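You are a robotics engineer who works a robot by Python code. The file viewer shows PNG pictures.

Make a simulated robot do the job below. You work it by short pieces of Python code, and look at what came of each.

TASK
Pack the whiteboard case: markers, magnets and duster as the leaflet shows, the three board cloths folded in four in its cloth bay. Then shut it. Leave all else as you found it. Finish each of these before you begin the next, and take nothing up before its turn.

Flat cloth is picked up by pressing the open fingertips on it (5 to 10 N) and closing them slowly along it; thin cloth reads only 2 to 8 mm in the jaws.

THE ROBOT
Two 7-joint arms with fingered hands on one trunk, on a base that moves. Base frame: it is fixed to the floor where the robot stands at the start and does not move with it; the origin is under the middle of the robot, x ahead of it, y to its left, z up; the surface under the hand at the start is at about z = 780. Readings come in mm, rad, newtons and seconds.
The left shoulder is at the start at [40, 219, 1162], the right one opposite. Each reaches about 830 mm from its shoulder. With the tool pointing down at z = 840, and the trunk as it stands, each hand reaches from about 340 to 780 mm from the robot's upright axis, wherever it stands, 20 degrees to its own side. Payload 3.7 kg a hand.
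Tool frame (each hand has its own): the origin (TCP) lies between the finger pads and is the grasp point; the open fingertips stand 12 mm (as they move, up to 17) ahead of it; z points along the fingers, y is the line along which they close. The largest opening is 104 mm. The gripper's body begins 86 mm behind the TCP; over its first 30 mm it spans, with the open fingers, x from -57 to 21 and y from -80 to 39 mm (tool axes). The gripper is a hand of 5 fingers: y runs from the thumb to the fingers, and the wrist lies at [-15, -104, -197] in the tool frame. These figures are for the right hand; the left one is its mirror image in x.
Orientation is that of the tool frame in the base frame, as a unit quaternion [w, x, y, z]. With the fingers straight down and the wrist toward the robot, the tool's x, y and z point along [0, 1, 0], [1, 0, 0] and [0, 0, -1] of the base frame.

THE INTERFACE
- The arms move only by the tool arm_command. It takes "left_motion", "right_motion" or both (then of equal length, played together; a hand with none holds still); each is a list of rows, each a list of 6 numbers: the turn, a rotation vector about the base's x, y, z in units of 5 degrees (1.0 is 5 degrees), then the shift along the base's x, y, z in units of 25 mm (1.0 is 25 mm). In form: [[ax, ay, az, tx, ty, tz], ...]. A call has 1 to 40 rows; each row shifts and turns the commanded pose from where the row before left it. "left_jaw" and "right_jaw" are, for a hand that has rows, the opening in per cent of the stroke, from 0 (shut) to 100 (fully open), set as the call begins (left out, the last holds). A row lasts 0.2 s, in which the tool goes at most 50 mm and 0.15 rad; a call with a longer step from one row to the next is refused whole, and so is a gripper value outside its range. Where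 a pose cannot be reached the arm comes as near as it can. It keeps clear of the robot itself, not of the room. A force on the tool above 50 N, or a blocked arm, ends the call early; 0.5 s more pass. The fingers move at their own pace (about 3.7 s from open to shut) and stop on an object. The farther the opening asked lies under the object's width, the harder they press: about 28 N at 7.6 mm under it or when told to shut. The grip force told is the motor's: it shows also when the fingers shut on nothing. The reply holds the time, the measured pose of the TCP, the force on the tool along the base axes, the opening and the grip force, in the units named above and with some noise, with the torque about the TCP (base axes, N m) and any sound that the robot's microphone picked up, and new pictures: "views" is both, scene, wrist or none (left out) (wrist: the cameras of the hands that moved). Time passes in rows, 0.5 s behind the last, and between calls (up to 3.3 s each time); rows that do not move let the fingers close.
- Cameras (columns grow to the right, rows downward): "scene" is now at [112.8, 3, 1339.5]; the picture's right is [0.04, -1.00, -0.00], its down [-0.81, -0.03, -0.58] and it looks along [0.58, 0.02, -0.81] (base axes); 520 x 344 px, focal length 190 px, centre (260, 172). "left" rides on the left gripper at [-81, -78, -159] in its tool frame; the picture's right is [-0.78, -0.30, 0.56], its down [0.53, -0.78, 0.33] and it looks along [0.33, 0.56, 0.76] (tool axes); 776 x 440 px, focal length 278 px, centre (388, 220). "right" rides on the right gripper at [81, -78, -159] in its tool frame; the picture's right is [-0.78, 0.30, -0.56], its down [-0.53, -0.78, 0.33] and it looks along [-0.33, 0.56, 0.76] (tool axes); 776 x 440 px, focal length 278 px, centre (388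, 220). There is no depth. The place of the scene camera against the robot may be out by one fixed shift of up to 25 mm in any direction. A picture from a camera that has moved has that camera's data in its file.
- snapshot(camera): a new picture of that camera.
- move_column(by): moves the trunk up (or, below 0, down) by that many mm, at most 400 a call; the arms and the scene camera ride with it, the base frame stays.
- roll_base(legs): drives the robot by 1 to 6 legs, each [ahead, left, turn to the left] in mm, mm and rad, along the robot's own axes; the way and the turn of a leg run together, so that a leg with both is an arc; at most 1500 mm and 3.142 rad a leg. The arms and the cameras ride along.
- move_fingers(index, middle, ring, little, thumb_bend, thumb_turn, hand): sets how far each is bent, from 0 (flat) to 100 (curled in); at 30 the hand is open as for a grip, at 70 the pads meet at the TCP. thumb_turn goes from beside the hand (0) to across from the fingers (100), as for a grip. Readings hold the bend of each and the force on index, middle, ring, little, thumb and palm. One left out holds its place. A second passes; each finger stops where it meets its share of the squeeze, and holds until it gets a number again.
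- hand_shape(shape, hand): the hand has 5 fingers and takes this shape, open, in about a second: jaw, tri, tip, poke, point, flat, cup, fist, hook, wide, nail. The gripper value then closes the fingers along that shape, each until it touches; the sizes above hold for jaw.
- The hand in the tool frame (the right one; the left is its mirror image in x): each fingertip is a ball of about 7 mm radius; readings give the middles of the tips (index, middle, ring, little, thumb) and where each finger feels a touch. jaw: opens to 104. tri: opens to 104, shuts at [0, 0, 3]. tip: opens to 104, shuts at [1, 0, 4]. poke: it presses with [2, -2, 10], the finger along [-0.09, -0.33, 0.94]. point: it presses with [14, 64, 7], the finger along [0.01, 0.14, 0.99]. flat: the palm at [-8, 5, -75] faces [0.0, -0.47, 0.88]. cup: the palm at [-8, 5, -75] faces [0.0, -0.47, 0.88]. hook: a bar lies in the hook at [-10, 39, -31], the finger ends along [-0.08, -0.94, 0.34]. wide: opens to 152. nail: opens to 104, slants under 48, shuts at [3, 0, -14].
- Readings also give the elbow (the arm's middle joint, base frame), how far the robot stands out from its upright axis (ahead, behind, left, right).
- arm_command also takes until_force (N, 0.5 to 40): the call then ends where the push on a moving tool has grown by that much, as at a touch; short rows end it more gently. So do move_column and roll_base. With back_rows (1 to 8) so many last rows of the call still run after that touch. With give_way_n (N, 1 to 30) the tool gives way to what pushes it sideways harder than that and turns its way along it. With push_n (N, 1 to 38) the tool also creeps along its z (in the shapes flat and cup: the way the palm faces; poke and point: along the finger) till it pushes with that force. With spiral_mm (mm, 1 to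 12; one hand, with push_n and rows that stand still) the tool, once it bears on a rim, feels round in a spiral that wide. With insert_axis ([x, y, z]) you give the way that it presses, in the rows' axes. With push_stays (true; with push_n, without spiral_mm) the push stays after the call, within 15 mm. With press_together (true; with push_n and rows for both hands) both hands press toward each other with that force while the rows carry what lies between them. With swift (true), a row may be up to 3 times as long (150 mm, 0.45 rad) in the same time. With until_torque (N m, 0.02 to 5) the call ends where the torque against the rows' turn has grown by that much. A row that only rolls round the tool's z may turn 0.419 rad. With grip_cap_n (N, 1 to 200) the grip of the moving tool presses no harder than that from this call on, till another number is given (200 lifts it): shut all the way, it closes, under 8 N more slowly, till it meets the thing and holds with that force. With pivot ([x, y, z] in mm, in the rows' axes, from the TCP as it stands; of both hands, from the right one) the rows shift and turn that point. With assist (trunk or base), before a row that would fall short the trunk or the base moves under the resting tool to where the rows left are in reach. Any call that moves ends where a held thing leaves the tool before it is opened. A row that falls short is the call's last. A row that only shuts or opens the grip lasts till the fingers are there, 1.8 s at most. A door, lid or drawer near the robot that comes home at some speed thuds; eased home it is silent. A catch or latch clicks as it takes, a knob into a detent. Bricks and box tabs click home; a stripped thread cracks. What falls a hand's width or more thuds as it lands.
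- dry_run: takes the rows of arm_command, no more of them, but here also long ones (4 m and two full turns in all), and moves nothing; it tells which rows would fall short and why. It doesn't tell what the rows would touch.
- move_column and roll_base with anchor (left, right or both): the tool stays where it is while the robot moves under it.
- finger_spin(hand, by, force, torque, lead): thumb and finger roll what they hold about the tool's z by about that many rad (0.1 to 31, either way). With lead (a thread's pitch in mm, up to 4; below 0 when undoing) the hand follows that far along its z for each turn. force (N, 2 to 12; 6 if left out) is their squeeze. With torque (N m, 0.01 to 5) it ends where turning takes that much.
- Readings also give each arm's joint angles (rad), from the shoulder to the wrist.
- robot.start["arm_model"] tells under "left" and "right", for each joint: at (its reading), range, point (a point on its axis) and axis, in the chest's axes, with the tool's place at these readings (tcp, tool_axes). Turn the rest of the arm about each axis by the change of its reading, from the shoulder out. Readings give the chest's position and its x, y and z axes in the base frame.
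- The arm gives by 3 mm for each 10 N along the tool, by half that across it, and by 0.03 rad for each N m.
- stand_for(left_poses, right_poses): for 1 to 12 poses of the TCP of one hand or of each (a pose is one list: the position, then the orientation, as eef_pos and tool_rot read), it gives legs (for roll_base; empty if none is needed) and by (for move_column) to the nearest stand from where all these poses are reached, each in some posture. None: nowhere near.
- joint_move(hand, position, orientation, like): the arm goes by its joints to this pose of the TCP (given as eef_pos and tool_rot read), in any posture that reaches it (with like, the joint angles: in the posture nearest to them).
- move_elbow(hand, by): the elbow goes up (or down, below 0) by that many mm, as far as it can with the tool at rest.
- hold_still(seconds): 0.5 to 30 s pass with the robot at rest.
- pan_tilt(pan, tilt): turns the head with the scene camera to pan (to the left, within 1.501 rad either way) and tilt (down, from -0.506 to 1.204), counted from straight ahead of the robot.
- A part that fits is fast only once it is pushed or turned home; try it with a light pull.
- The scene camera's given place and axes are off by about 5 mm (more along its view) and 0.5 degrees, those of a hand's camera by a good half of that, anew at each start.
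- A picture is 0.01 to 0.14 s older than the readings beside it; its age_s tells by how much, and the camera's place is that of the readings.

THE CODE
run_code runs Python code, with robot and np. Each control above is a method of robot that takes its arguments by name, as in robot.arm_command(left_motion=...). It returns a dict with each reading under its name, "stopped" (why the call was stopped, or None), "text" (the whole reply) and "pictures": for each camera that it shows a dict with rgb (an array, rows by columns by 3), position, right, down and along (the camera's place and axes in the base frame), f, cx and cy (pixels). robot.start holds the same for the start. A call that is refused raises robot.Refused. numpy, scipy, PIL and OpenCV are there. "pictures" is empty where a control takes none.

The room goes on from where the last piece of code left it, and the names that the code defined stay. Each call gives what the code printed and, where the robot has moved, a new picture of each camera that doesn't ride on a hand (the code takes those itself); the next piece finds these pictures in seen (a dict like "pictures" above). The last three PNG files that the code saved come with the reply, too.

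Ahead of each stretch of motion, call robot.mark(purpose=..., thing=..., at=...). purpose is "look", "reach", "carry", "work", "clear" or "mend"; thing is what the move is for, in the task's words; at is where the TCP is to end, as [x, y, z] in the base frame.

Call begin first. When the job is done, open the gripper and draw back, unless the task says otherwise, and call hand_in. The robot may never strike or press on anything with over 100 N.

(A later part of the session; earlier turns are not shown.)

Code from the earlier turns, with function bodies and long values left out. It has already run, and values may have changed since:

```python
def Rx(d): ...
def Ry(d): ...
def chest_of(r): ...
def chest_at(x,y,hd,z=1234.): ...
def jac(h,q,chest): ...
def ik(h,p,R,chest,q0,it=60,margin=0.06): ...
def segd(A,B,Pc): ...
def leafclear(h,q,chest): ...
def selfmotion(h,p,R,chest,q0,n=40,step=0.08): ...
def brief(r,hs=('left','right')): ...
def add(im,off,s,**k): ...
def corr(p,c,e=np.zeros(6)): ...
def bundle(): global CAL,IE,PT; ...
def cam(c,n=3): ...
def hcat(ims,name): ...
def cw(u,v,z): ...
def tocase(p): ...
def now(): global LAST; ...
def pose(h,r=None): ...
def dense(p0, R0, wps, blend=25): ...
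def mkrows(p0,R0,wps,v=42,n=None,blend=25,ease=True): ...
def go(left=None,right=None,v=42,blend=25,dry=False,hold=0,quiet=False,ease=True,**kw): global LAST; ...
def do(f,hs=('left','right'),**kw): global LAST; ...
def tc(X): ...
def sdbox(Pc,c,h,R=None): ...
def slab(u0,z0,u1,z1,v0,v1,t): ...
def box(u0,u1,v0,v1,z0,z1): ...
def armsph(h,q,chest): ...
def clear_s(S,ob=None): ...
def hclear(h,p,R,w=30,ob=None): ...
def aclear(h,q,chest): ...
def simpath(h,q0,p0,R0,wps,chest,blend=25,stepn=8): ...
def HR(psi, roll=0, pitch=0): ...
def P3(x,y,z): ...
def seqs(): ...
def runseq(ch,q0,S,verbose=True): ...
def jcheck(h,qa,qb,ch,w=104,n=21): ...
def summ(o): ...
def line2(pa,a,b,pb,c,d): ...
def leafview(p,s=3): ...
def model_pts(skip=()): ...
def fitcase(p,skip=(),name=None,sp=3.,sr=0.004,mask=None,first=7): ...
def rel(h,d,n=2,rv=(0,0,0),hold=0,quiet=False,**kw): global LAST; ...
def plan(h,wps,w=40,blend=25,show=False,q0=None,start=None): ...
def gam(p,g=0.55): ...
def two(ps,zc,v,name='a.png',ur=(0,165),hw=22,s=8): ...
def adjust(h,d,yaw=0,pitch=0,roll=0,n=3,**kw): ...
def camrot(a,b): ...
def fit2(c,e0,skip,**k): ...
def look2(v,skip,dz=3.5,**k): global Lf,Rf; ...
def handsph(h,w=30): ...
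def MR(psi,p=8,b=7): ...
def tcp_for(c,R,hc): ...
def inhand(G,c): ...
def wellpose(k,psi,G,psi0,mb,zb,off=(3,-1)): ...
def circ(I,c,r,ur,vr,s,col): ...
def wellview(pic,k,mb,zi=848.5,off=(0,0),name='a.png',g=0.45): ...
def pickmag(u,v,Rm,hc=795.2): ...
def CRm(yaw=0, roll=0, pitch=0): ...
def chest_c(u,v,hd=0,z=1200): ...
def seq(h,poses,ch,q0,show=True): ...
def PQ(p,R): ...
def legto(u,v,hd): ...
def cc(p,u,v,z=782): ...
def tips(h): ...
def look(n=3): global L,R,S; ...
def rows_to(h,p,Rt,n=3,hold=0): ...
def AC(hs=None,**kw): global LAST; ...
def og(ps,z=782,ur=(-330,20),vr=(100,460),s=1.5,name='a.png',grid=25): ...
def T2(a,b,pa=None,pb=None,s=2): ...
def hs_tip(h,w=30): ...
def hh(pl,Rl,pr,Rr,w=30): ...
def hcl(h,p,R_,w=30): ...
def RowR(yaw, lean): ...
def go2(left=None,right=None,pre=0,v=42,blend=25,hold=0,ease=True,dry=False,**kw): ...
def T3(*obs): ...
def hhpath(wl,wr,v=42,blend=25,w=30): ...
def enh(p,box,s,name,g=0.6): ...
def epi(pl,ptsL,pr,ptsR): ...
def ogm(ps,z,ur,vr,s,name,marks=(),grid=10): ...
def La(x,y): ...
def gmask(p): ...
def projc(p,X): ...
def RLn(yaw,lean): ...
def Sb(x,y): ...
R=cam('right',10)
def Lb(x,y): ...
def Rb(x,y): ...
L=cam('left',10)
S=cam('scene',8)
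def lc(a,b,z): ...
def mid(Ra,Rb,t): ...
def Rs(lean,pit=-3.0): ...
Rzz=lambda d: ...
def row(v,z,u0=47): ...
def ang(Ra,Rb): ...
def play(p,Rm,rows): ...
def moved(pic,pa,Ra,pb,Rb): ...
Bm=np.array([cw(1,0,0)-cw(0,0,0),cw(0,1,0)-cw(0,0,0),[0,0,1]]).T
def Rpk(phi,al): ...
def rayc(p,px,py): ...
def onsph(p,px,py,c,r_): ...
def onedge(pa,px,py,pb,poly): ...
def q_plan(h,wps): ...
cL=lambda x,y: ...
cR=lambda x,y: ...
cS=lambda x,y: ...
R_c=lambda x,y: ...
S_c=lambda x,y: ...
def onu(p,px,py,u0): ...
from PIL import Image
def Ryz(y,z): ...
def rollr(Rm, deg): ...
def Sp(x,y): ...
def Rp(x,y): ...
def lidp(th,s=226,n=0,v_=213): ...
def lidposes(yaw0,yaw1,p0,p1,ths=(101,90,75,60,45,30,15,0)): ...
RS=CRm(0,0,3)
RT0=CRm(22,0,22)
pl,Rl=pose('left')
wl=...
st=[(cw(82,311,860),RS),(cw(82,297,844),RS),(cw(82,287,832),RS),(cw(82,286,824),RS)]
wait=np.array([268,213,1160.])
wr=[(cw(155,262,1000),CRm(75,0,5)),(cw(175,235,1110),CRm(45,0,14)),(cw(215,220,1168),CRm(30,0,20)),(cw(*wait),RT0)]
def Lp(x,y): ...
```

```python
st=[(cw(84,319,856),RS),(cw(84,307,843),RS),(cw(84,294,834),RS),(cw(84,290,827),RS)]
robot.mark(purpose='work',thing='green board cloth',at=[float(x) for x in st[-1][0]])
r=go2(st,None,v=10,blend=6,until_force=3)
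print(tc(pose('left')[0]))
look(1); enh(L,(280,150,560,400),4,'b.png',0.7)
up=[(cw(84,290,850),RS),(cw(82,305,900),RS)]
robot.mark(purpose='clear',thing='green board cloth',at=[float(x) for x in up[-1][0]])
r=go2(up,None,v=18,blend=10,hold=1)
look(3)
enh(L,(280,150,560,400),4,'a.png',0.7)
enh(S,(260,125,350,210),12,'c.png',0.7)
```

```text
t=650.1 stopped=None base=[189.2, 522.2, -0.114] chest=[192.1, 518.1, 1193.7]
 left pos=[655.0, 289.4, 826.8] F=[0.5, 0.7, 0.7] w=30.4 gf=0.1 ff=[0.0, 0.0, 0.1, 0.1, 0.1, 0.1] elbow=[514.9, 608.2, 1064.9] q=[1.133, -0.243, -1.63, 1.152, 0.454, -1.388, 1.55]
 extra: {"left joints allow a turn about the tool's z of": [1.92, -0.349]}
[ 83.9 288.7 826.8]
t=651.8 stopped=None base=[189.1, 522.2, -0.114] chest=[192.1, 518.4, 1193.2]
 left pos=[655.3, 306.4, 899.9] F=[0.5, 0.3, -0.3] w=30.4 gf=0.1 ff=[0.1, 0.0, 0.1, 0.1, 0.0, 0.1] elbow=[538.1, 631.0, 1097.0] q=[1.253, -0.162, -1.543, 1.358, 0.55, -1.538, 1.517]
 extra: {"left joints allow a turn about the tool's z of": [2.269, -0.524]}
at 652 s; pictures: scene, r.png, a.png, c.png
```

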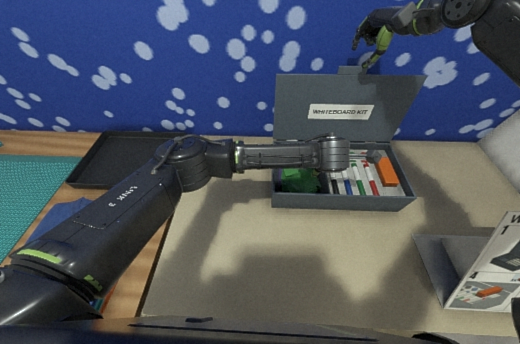

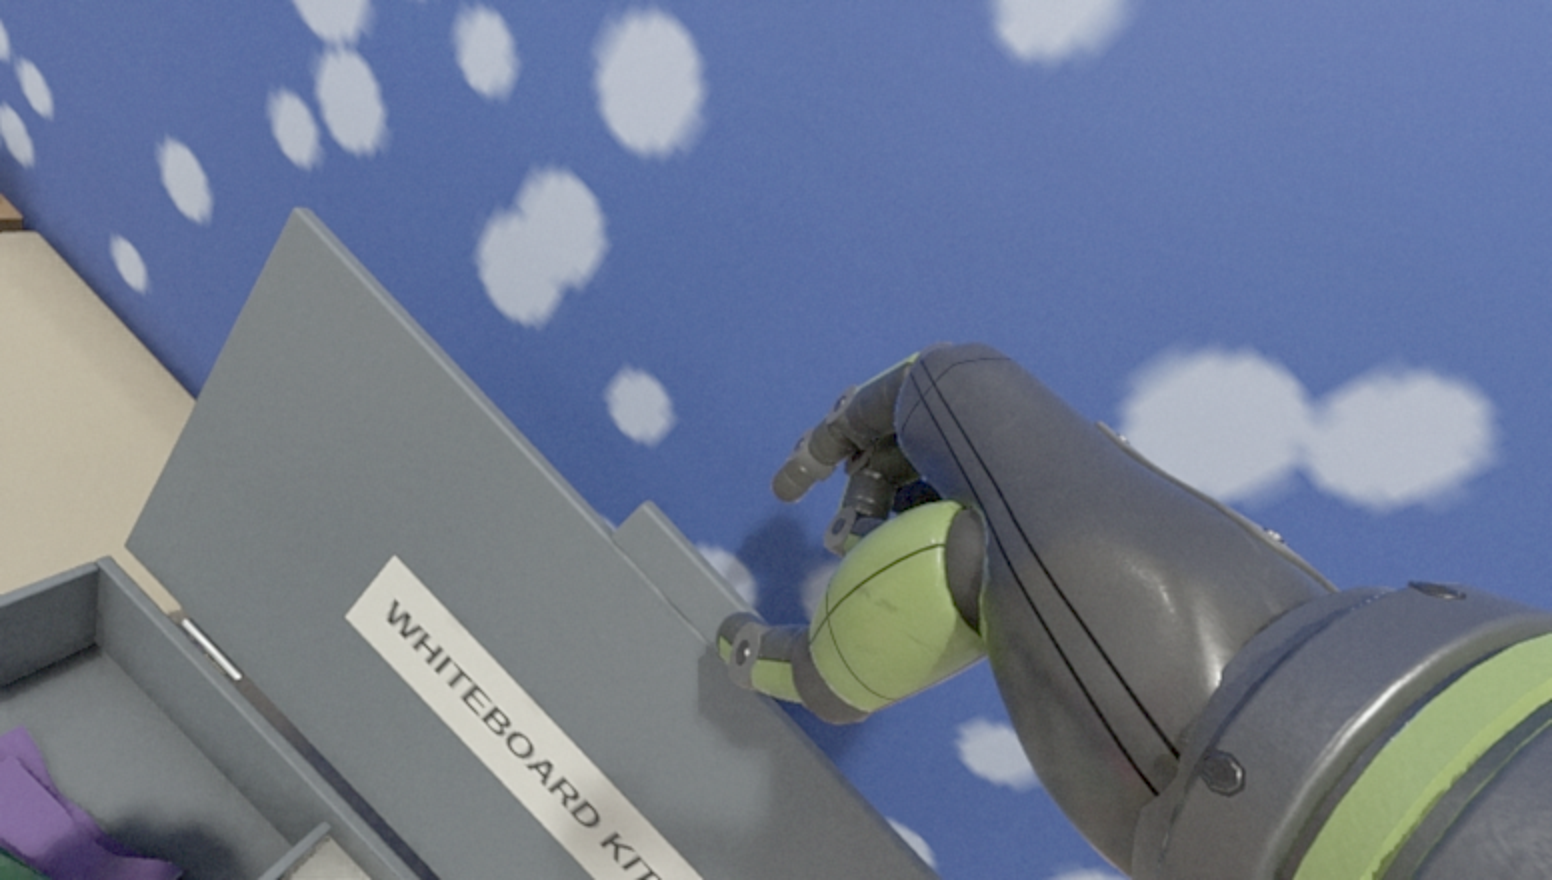

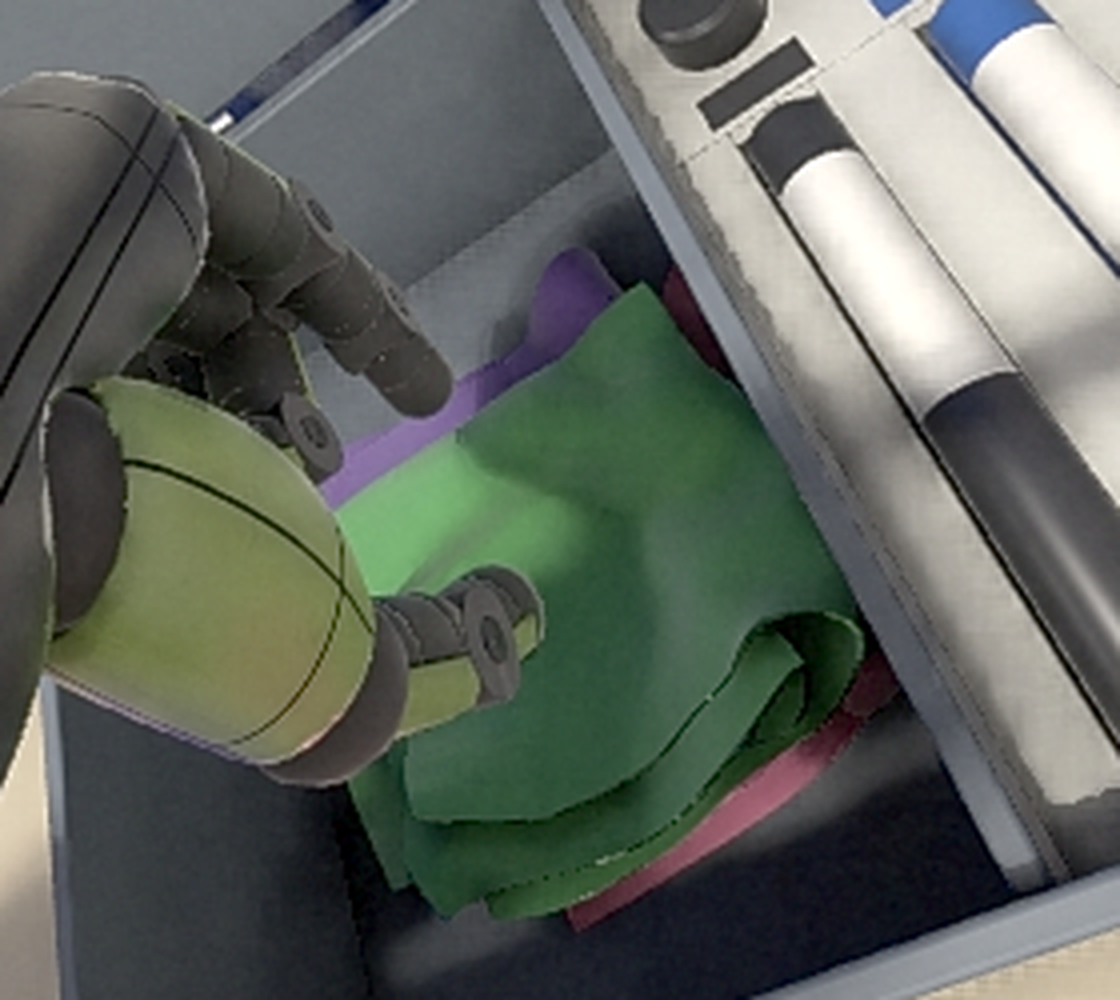

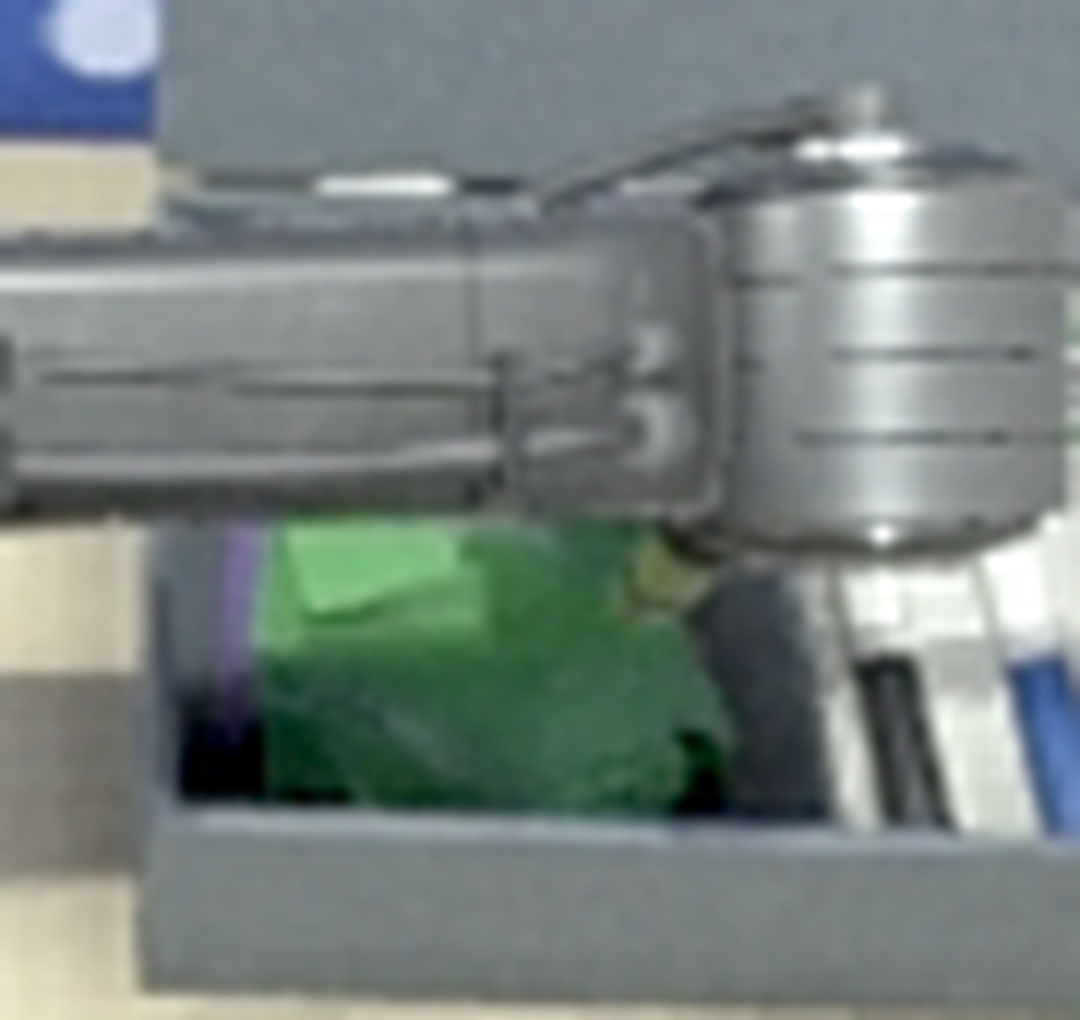

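```python
pl,Rl=pose('left')
for P_,Rm,nm in (((-70,560,950),CRm(-50,0,15),'a'),((-70,560,950),CRm(-70,0,20),'b'),((-40,560,960),CRm(-60,0,25),'c')):
    Lm=moved(L,pl,Rl,cw(*P_),Rm)
    print(nm,np.round(tc(np.array(Lm['position']))),[np.round(projc(Lm,cw(*X))).tolist() for X in ((-10,213,880),(0,428,880),(0,0,880),(100,340,820),(275,213,1113))])
    wl=[(cw(70,330,955),mid(Rl,Rm,0.1)),(cw(20,450,975),mid(Rl,Rm,0.6)),(cw(*P_),Rm)]
    plan('left',wl,w=40)
```

```text
a [-207.  596. 1084.] [[486.0, 63.0], [429.0, 185.0], [515.0, -17.0], [418.0, 168.0], [270.0, 8.0]]
left fail 3 arm (161.0, 'front', 19) hand (45.1, 'front', 13) @0/37 lim 0.01 j4 jump 0.07 min|q6| 0.70 q [1.27, 1.17, -1.64, 2.5, 0.64, -0.7, 0.78] elbow [ 421.  999. 1152.]
b [-190.  651. 1073.] [[425.0, 120.0], [401.0, 216.0], [431.0, 70.0], [384.0, 215.0], [229.0, 99.0]]
left fail 0 arm (161.0, 'front', 19) hand (45.1, 'front', 13) @0/45 lim 0.16 j4 jump 0.16 min|q6| 0.34 q [1.46, 1.22, -1.84, 2.35, 1.38, -0.34, -0.13] elbow [ 412. 1008. 1175.]
c [-179.  638. 1072.] [[487.0, 112.0], [449.0, 214.0], [500.0, 57.0], [430.0, 209.0], [291.0, 79.0]]
left fail 0 arm (161.0, 'front', 19) hand (45.1, 'front', 13) @0/40 lim 0.14 j4 jump 0.09 min|q6| 0.27 q [1.42, 1.23, -1.83, 2.36, 0.8, -0.27, 0.49] elbow [ 409. 1009. 1171.]
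at 652 s; pictures: none, as the robot has not moved
```

```python
Rm=CRm(-52,0,20); P_=(-15,565,960)
wl=[(cw(70,330,955),mid(Rl,Rm,0.1)),(cw(35,450,972),mid(Rl,Rm,0.6)),(cw(*P_),Rm)]
plan('left',wl,w=50)
robot.mark(purpose='clear',thing='green board cloth',at=[float(x) for x in cw(*P_)])
r=go2(wl,None,v=40,left_jaw=60,hold=1)
look(4)
enh(S,(260,120,430,220),8,'a.png',0.8)
og([S],830,(-30,250),(-20,450),2.6,'b.png')
Image.fromarray(L['rgb']).resize((1552,880),Image.LANCZOS).save('c.png')
```

```text
left fail 0 arm (161.0, 'front', 19) hand (40.4, 'front', 13) @0/36 lim 0.17 j4 jump 0.08 min|q6| 0.51 q [1.32, 1.17, -1.65, 2.35, 0.76, -0.51, 0.64] elbow [ 423.  999. 1158.]
t=655.0 stopped=None base=[189.1, 522.2, -0.114] chest=[191.4, 520.8, 1193.9]
 left pos=[588.0, 574.9, 959.5] F=[0.5, 0.4, 0.0] w=63.0 gf=0.2 ff=[0.1, 0.0, 0.0, 0.0, 0.1, 0.0] elbow=[422.1, 1001.0, 1154.0] q=[1.292, 1.166, -1.611, 2.353, 0.763, -0.522, 0.628]
 extra: {"left joints allow a turn about the tool's z of": [0.175, -0.698]}
at 655 s; pictures: scene, a.png, b.png, c.png
```

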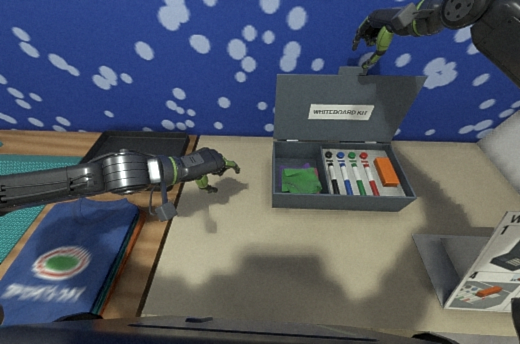

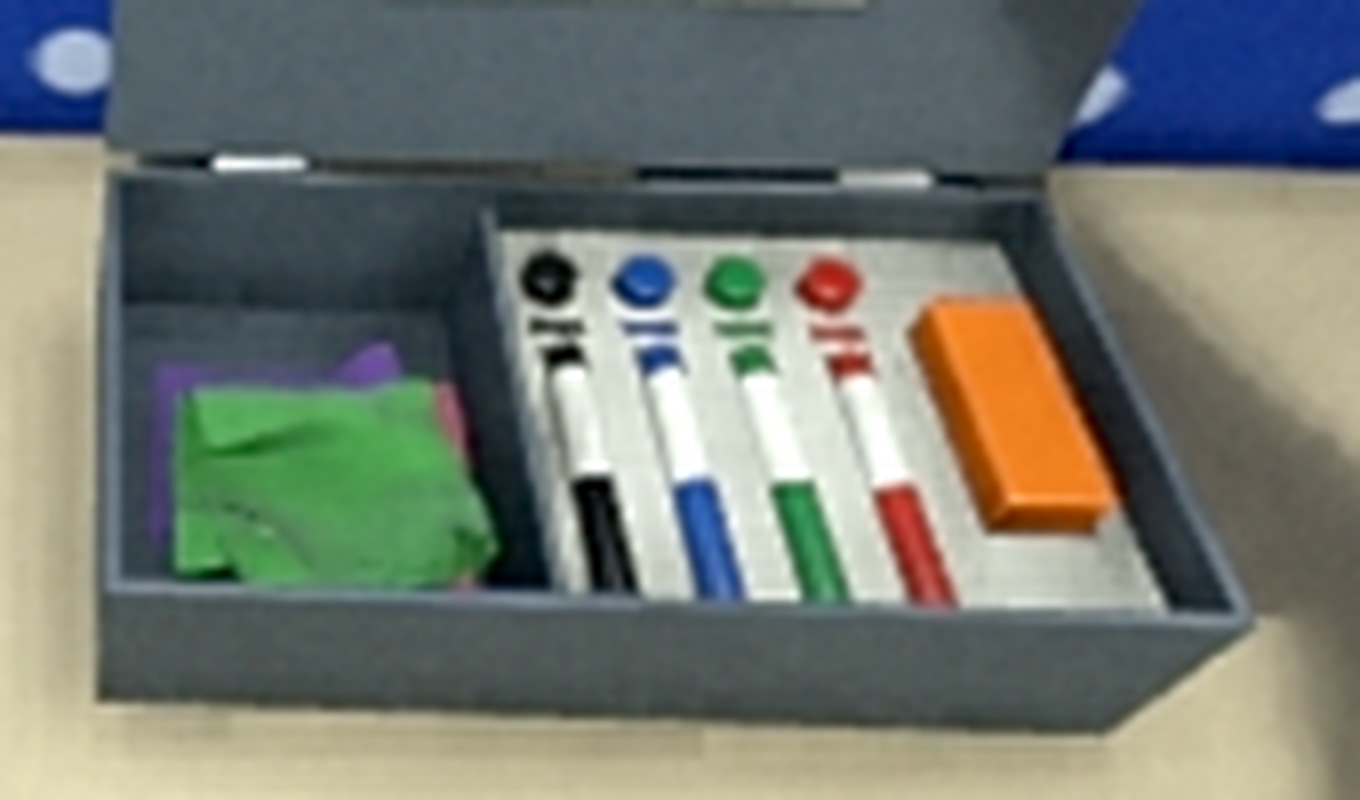

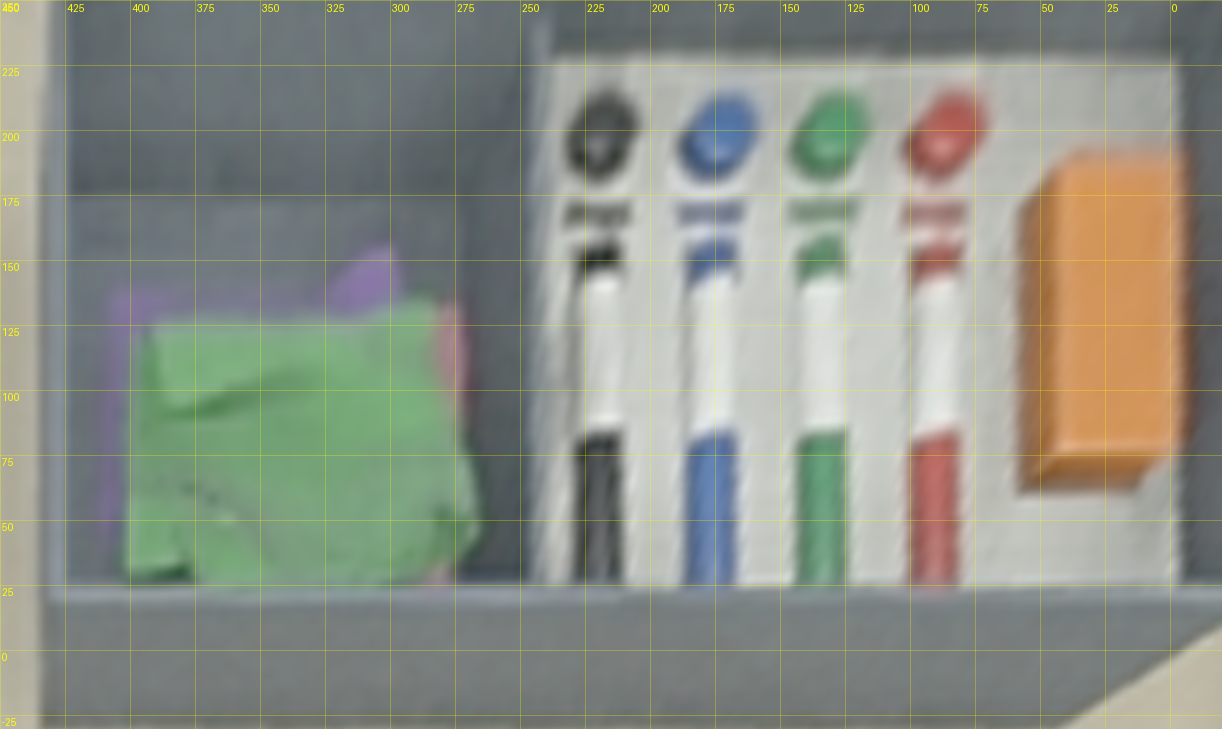

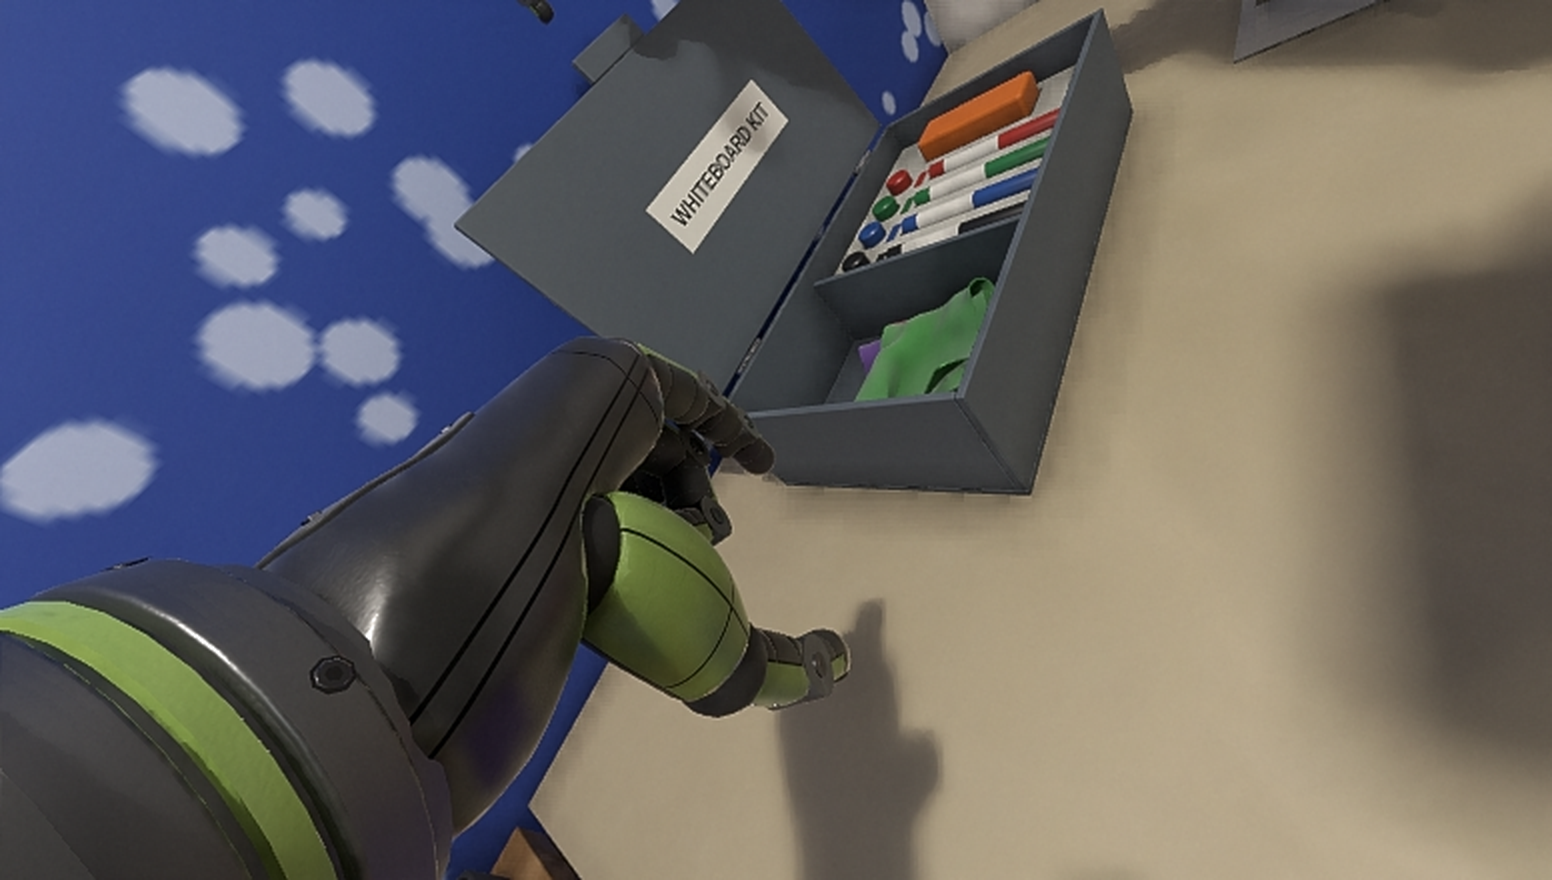

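```python
enh(R,(20,80,400,400),3.3,'a.png',0.8)
enh(L,(210,0,450,230),5,'b.png',0.7)
enh(S,(265,45,435,150),8,'c.png',0.7)
print(tips('right')[[0,4]])
for nm,p in (('R',R),('L',L),('S',S)): print(nm,np.round(tc(np.array(p['position']))),[np.round(projc(p,cw(*t)),1).tolist() for t in tips('right')[[0,4]]])
```

```text
[[ 294.   225.1 1167. ]
 [ 243.2  204.7 1146.5]]
R [ 114.  243. 1276.] [[396.6, 240.1], [372.2, 314.1]]
L [-157.  616. 1083.] [[270.1, 2.8], [300.6, -10.4]]
S [-293.  459. 1384.] [[355.8, 45.3], [365.5, 62.3]]
at 655 s; pictures: a.png, b.png, c.png
```

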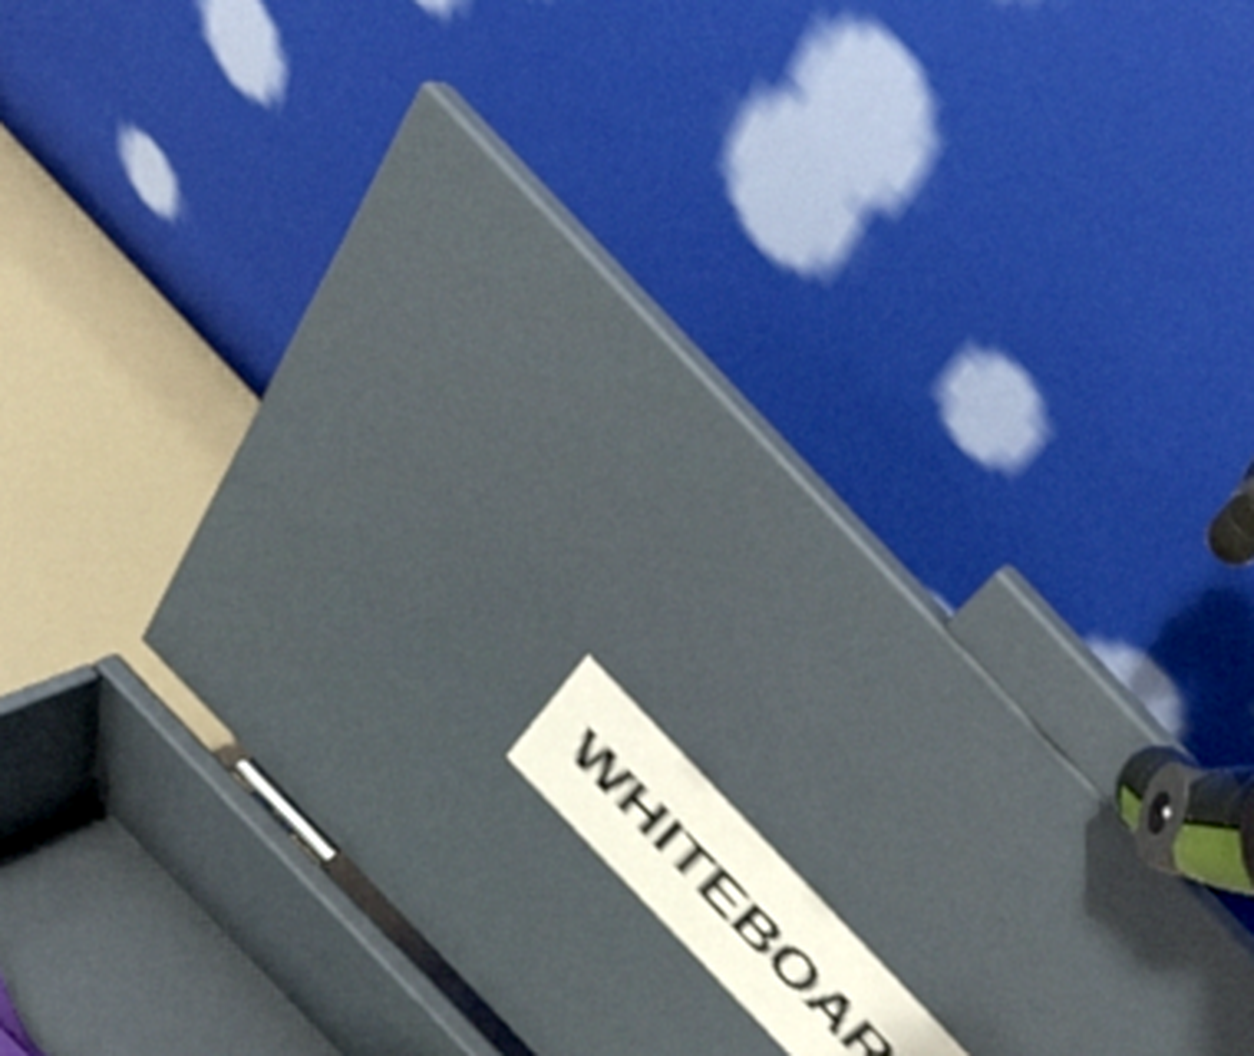

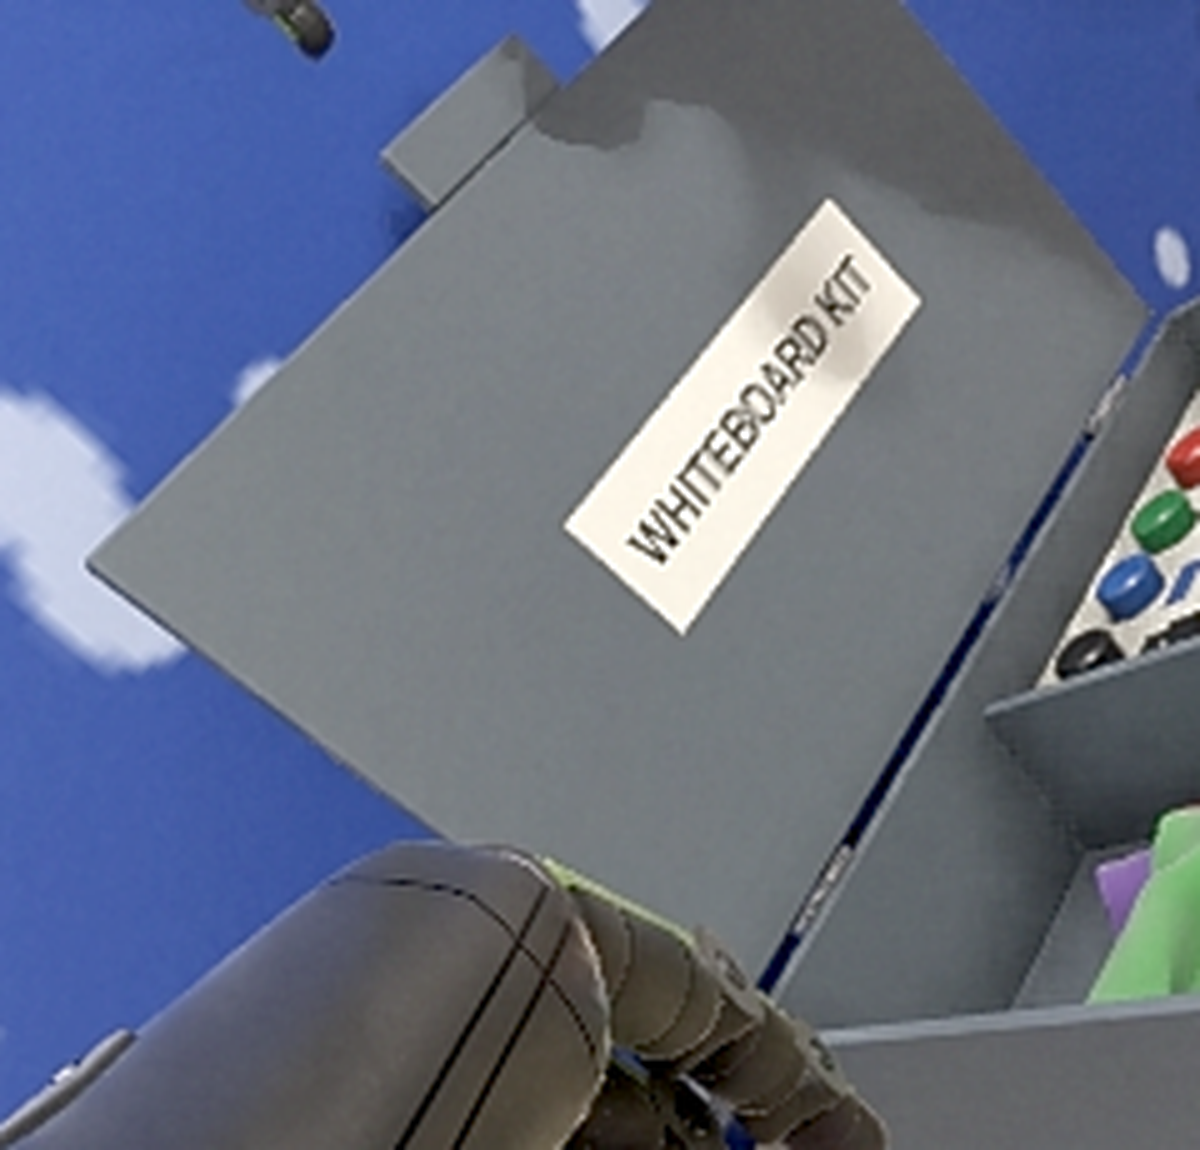

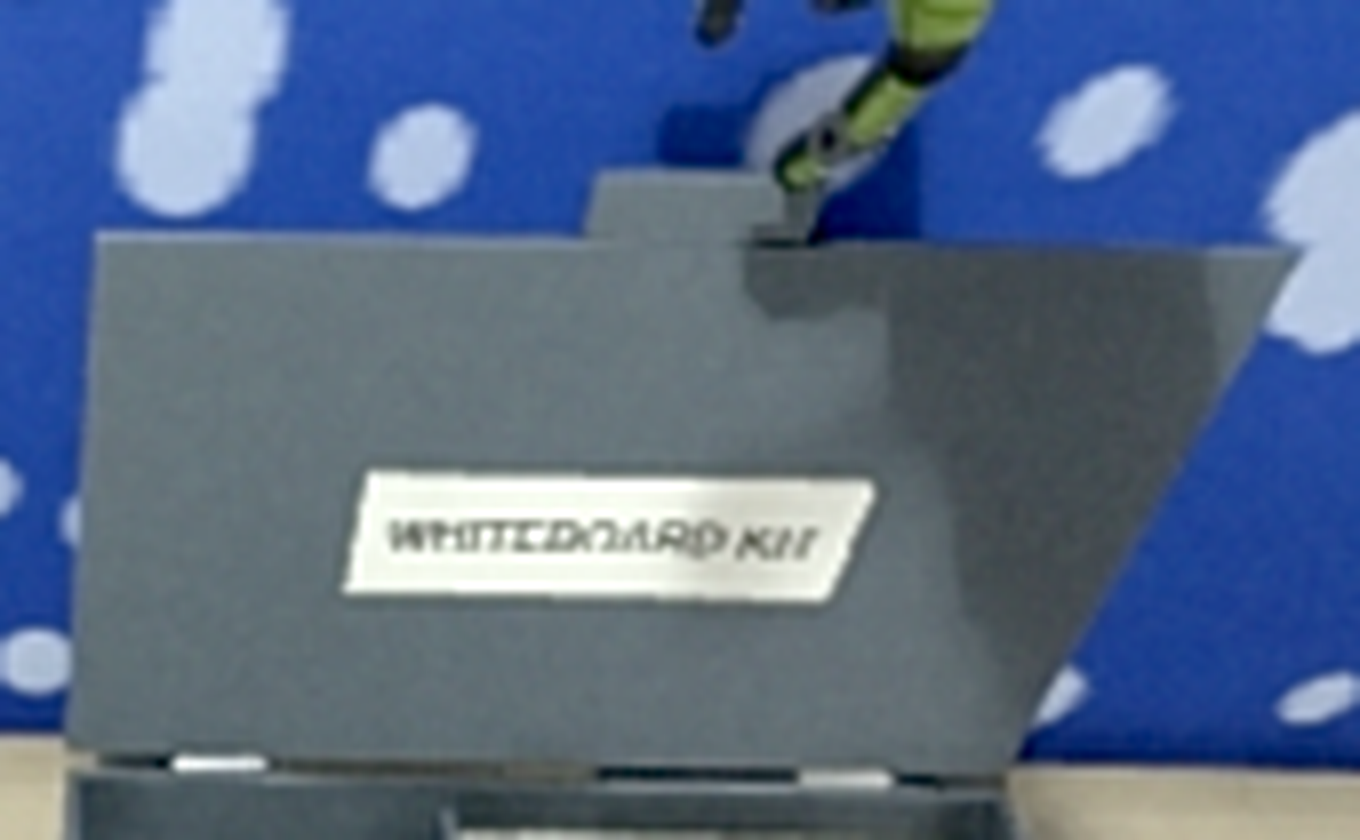

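```python
def Rp(x,y): return (R,20+x/3.3,80+y/3.3)
def Lp(x,y): return (L,210+x/5,y/5)
def Sp(x,y): return (S,265+x/8,45+y/8)
print('tab TL',T3(Rp(1001,574),Lp(386,155)),T3(Rp(1001,574),Lp(386,155),Sp(600,175)))
print('tab BL',T3(Rp(950,625),Lp(435,205)))
print('lid TL',T3(Rp(425,86),Lp(88,563)))
print('hinge L end',T3(Rp(241,764),Lp(797,932)),'R end',T3(Rp(330,857),Lp(848,850)))
print('label',T3(Rp(588,654),Lp(565,525)),T3(Rp(506,755),Lp(683,634)))
print('lid BL',T3(Rp(144,638),Sp(66,745)))
print('index tip',T3(Rp(1235,535),Lp(315,35)))
print('front rim L',T3((L,480,198),(S,260+105/8,120+592/8)),' front rim R',T3((L,551.5,4.5),(S,260+1253/8,120+625/8)))
```

```text
tab TL (array([ 272.2,  255.5, 1123.3]), [0.9, 0.9]) (array([ 271.9,  256. , 1122.4]), [1.5, 1.0, 1.6])
tab BL (array([ 268.6,  255.8, 1104.3]), [0.3, 0.3])
lid TL (array([ 267.6,  432.9, 1102.8]), [1.3, 1.3])
hinge L end (array([224.7, 382.6, 879.3]), [1.4, 1.4]) R end (array([224.8, 342.3, 878. ]), [1.2, 1.2])
label (array([ 250.5,  318.3, 1016.7]), [1.1, 1.1]) (array([241.8, 319. , 966.7]), [1.0, 1.0])
lid BL (array([228.8, 434. , 881.8]), [0.9, 0.9])
index tip (array([ 297.1,  224.3, 1161.6]), [0.8, 0.8])
front rim L (array([ -6. , 434.1, 878.3]), [2.0, 2.0])  front rim R (array([ -4.4,   4.9, 874.4]), [0.3, 0.3])
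at 655 s; pictures: none, as the robot has not moved
```

```python
HG=np.array([225.,879.]); TH0=100.5
def lidframe(th):
    t=np.radians(th); return np.array([-np.cos(t),np.sin(t)]),np.array([np.sin(t),np.cos(t)])
def boxd(P,s0,s1,n0,n1,v0,v1,th):
    d,nn=lidframe(th); q=P[:,[0,2]]-HG; s=q@d; n=q@nn
    e=np.stack([np.maximum(np.maximum(s0-s,s-s1),0),np.maximum(np.maximum(n0-n,n-n1),0),np.maximum(np.maximum(v0-P[:,1],P[:,1]-v1),0)],1)
    return np.linalg.norm(e,axis=1),s,n
def lidpose(th):
    f=np.clip(1-th/TH0,0,1)
    return cw(*lidp(th,229.5-0.5*f,5+1.5*f,218)),CRm(22+3*f,0,22+15*f)
hs=hs_tip('right',26)
print(np.round(hs[hs[:,2]>-45],0).tolist())
for th in (100.5,90,75,60,45,30,15,5,0):
    p,Rm=lidpose(th); Pc=np.array([tc(p+Rm@x[:3]) for x in hs])
    d=np.minimum(boxd(Pc,2,228,1,7,5,433,th)[0],boxd(Pc,228,248.5,1.5,7,180,256,th)[0])-hs[:,3]
    _,s,n=boxd(Pc,0,1,0,1,0,1,th)
    up=n>4; i=np.where(up)[0][np.argmin(d[up])]; j=np.where(~up)[0][np.argmin(d[~up])]
    tt=[tc(p+Rm@np.array(x)) for x in ([1,20,3],[0,-20,3])]; _,s2,n2=boxd(np.array(tt),0,1,0,1,0,1,th)
    print(th,'back',i,round(d[i],1),'front',j,round(d[j],1),'idx s,n',s2[0].round(1),n2[0].round(1),'thumb',s2[1].round(1),n2[1].round(1))
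wr=[lidpose(th) for th in (100.5,90,75,60,45,30,15,0)]
plan('right',wr,w=26)
```

```text
[[0.0, -36.0, -38.0, 13.0], [0.0, -24.0, -14.0, 10.0], [0.0, -20.0, 3.0, 7.0], [9.0, 30.0, -33.0, 10.0], [8.0, 25.0, -11.0, 8.0], [8.0, 20.0, 4.0, 7.0], [-8.0, 20.0, 4.0, 7.0], [-26.0, 22.0, -30.0, 11.0], [-40.0, 20.0, -40.0, 11.0], [-26.0, 0.0, -40.0, 11.0], [8.0, 28.0, -22.0, 9.0], [0.0, -30.0, -26.0, 12.0], [0.0, -22.0, -6.0, 9.0]]
100.5 back 15 1.0 front 13 2.7 idx s,n 237.4 21.7 thumb 216.5 -9.0
90 back 15 3.9 front 13 4.4 idx s,n 234.7 22.8 thumb 218.7 -10.7
75 back 20 6.3 front 13 6.1 idx s,n 230.7 23.8 thumb 222.3 -12.4
60 back 20 7.0 front 13 7.0 idx s,n 226.6 23.8 thumb 226.3 -13.3
45 back 16 6.6 front 12 4.0 idx s,n 222.6 23.0 thumb 230.5 -13.3
30 back 16 5.4 front 12 -0.3 idx s,n 219.0 21.4 thumb 234.6 -12.4
15 back 16 3.7 front 12 -3.8 idx s,n 215.9 19.1 thumb 238.4 -10.6
5 back 16 2.2 front 12 -4.5 idx s,n 214.1 17.2 thumb 240.8 -8.9
0 back 16 1.4 front 26 -4.7 idx s,n 213.3 16.1 thumb 241.8 -7.9
right fail 0 arm (61.4, 'leaf', 15) hand (-10.0, 'tab', 19) @7/47 lim 0.15 j4 jump 0.13 min|q6| 0.40 q [0.85, 1.46, -1.72, 2.21, -1.12, -0.58, 2.26] elbow [ 207.  -16. 1156.]
at 655 s; pictures: none, as the robot has not moved
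```

```python
def lidpose(th):
    f=np.clip(1-th/TH0,0,1)
    return cw(*lidp(th,229.5-2*f,5-0.5*f,218)),CRm(22+3*f,0,22+15*f)
p0_,Rm=lidpose(TH0)
wr=[(cw(*lidp(TH0,258,3,217)),Rm),(cw(*lidp(TH0,229.5,3,218)),Rm)]
robot.mark(purpose='reach',thing='lid of the whiteboard case',at=[float(x) for x in wr[-1][0]])
r=go2(None,wr,v=18,blend=10,right_jaw=36)
look(2)
print(tips('right')[[0,4]])
enh(R,(260,170,520,400),4.5,'a.png',0.8)
enh(L,(230,0,380,110),8,'b.png',0.7)
```

```text
t=656.5 stopped=None base=[189.2, 522.2, -0.114] chest=[190.9, 521.0, 1193.9]
 right pos=[831.2, 198.4, 1104.5] F=[-1.0, 0.5, 2.9] w=34.6 gf=0.0 ff=[0.0, 2.4, 0.0, 0.1, 0.1, 0.1] elbow=[395.0, 45.0, 1195.9] q=[1.559, 0.874, -1.37, 1.391, 1.363, -0.733, 0.188]
 extra: {'right_touch': [None, [-11.0, 5.9, -24.2], None, None, None], "right joints allow a turn about the tool's z of": [2.443, -1.222]}
[[ 293.5  228.1 1109.5]
 [ 247.6  208.5 1091.3]]
at 656 s; pictures: scene, r.png, a.png, b.png
```

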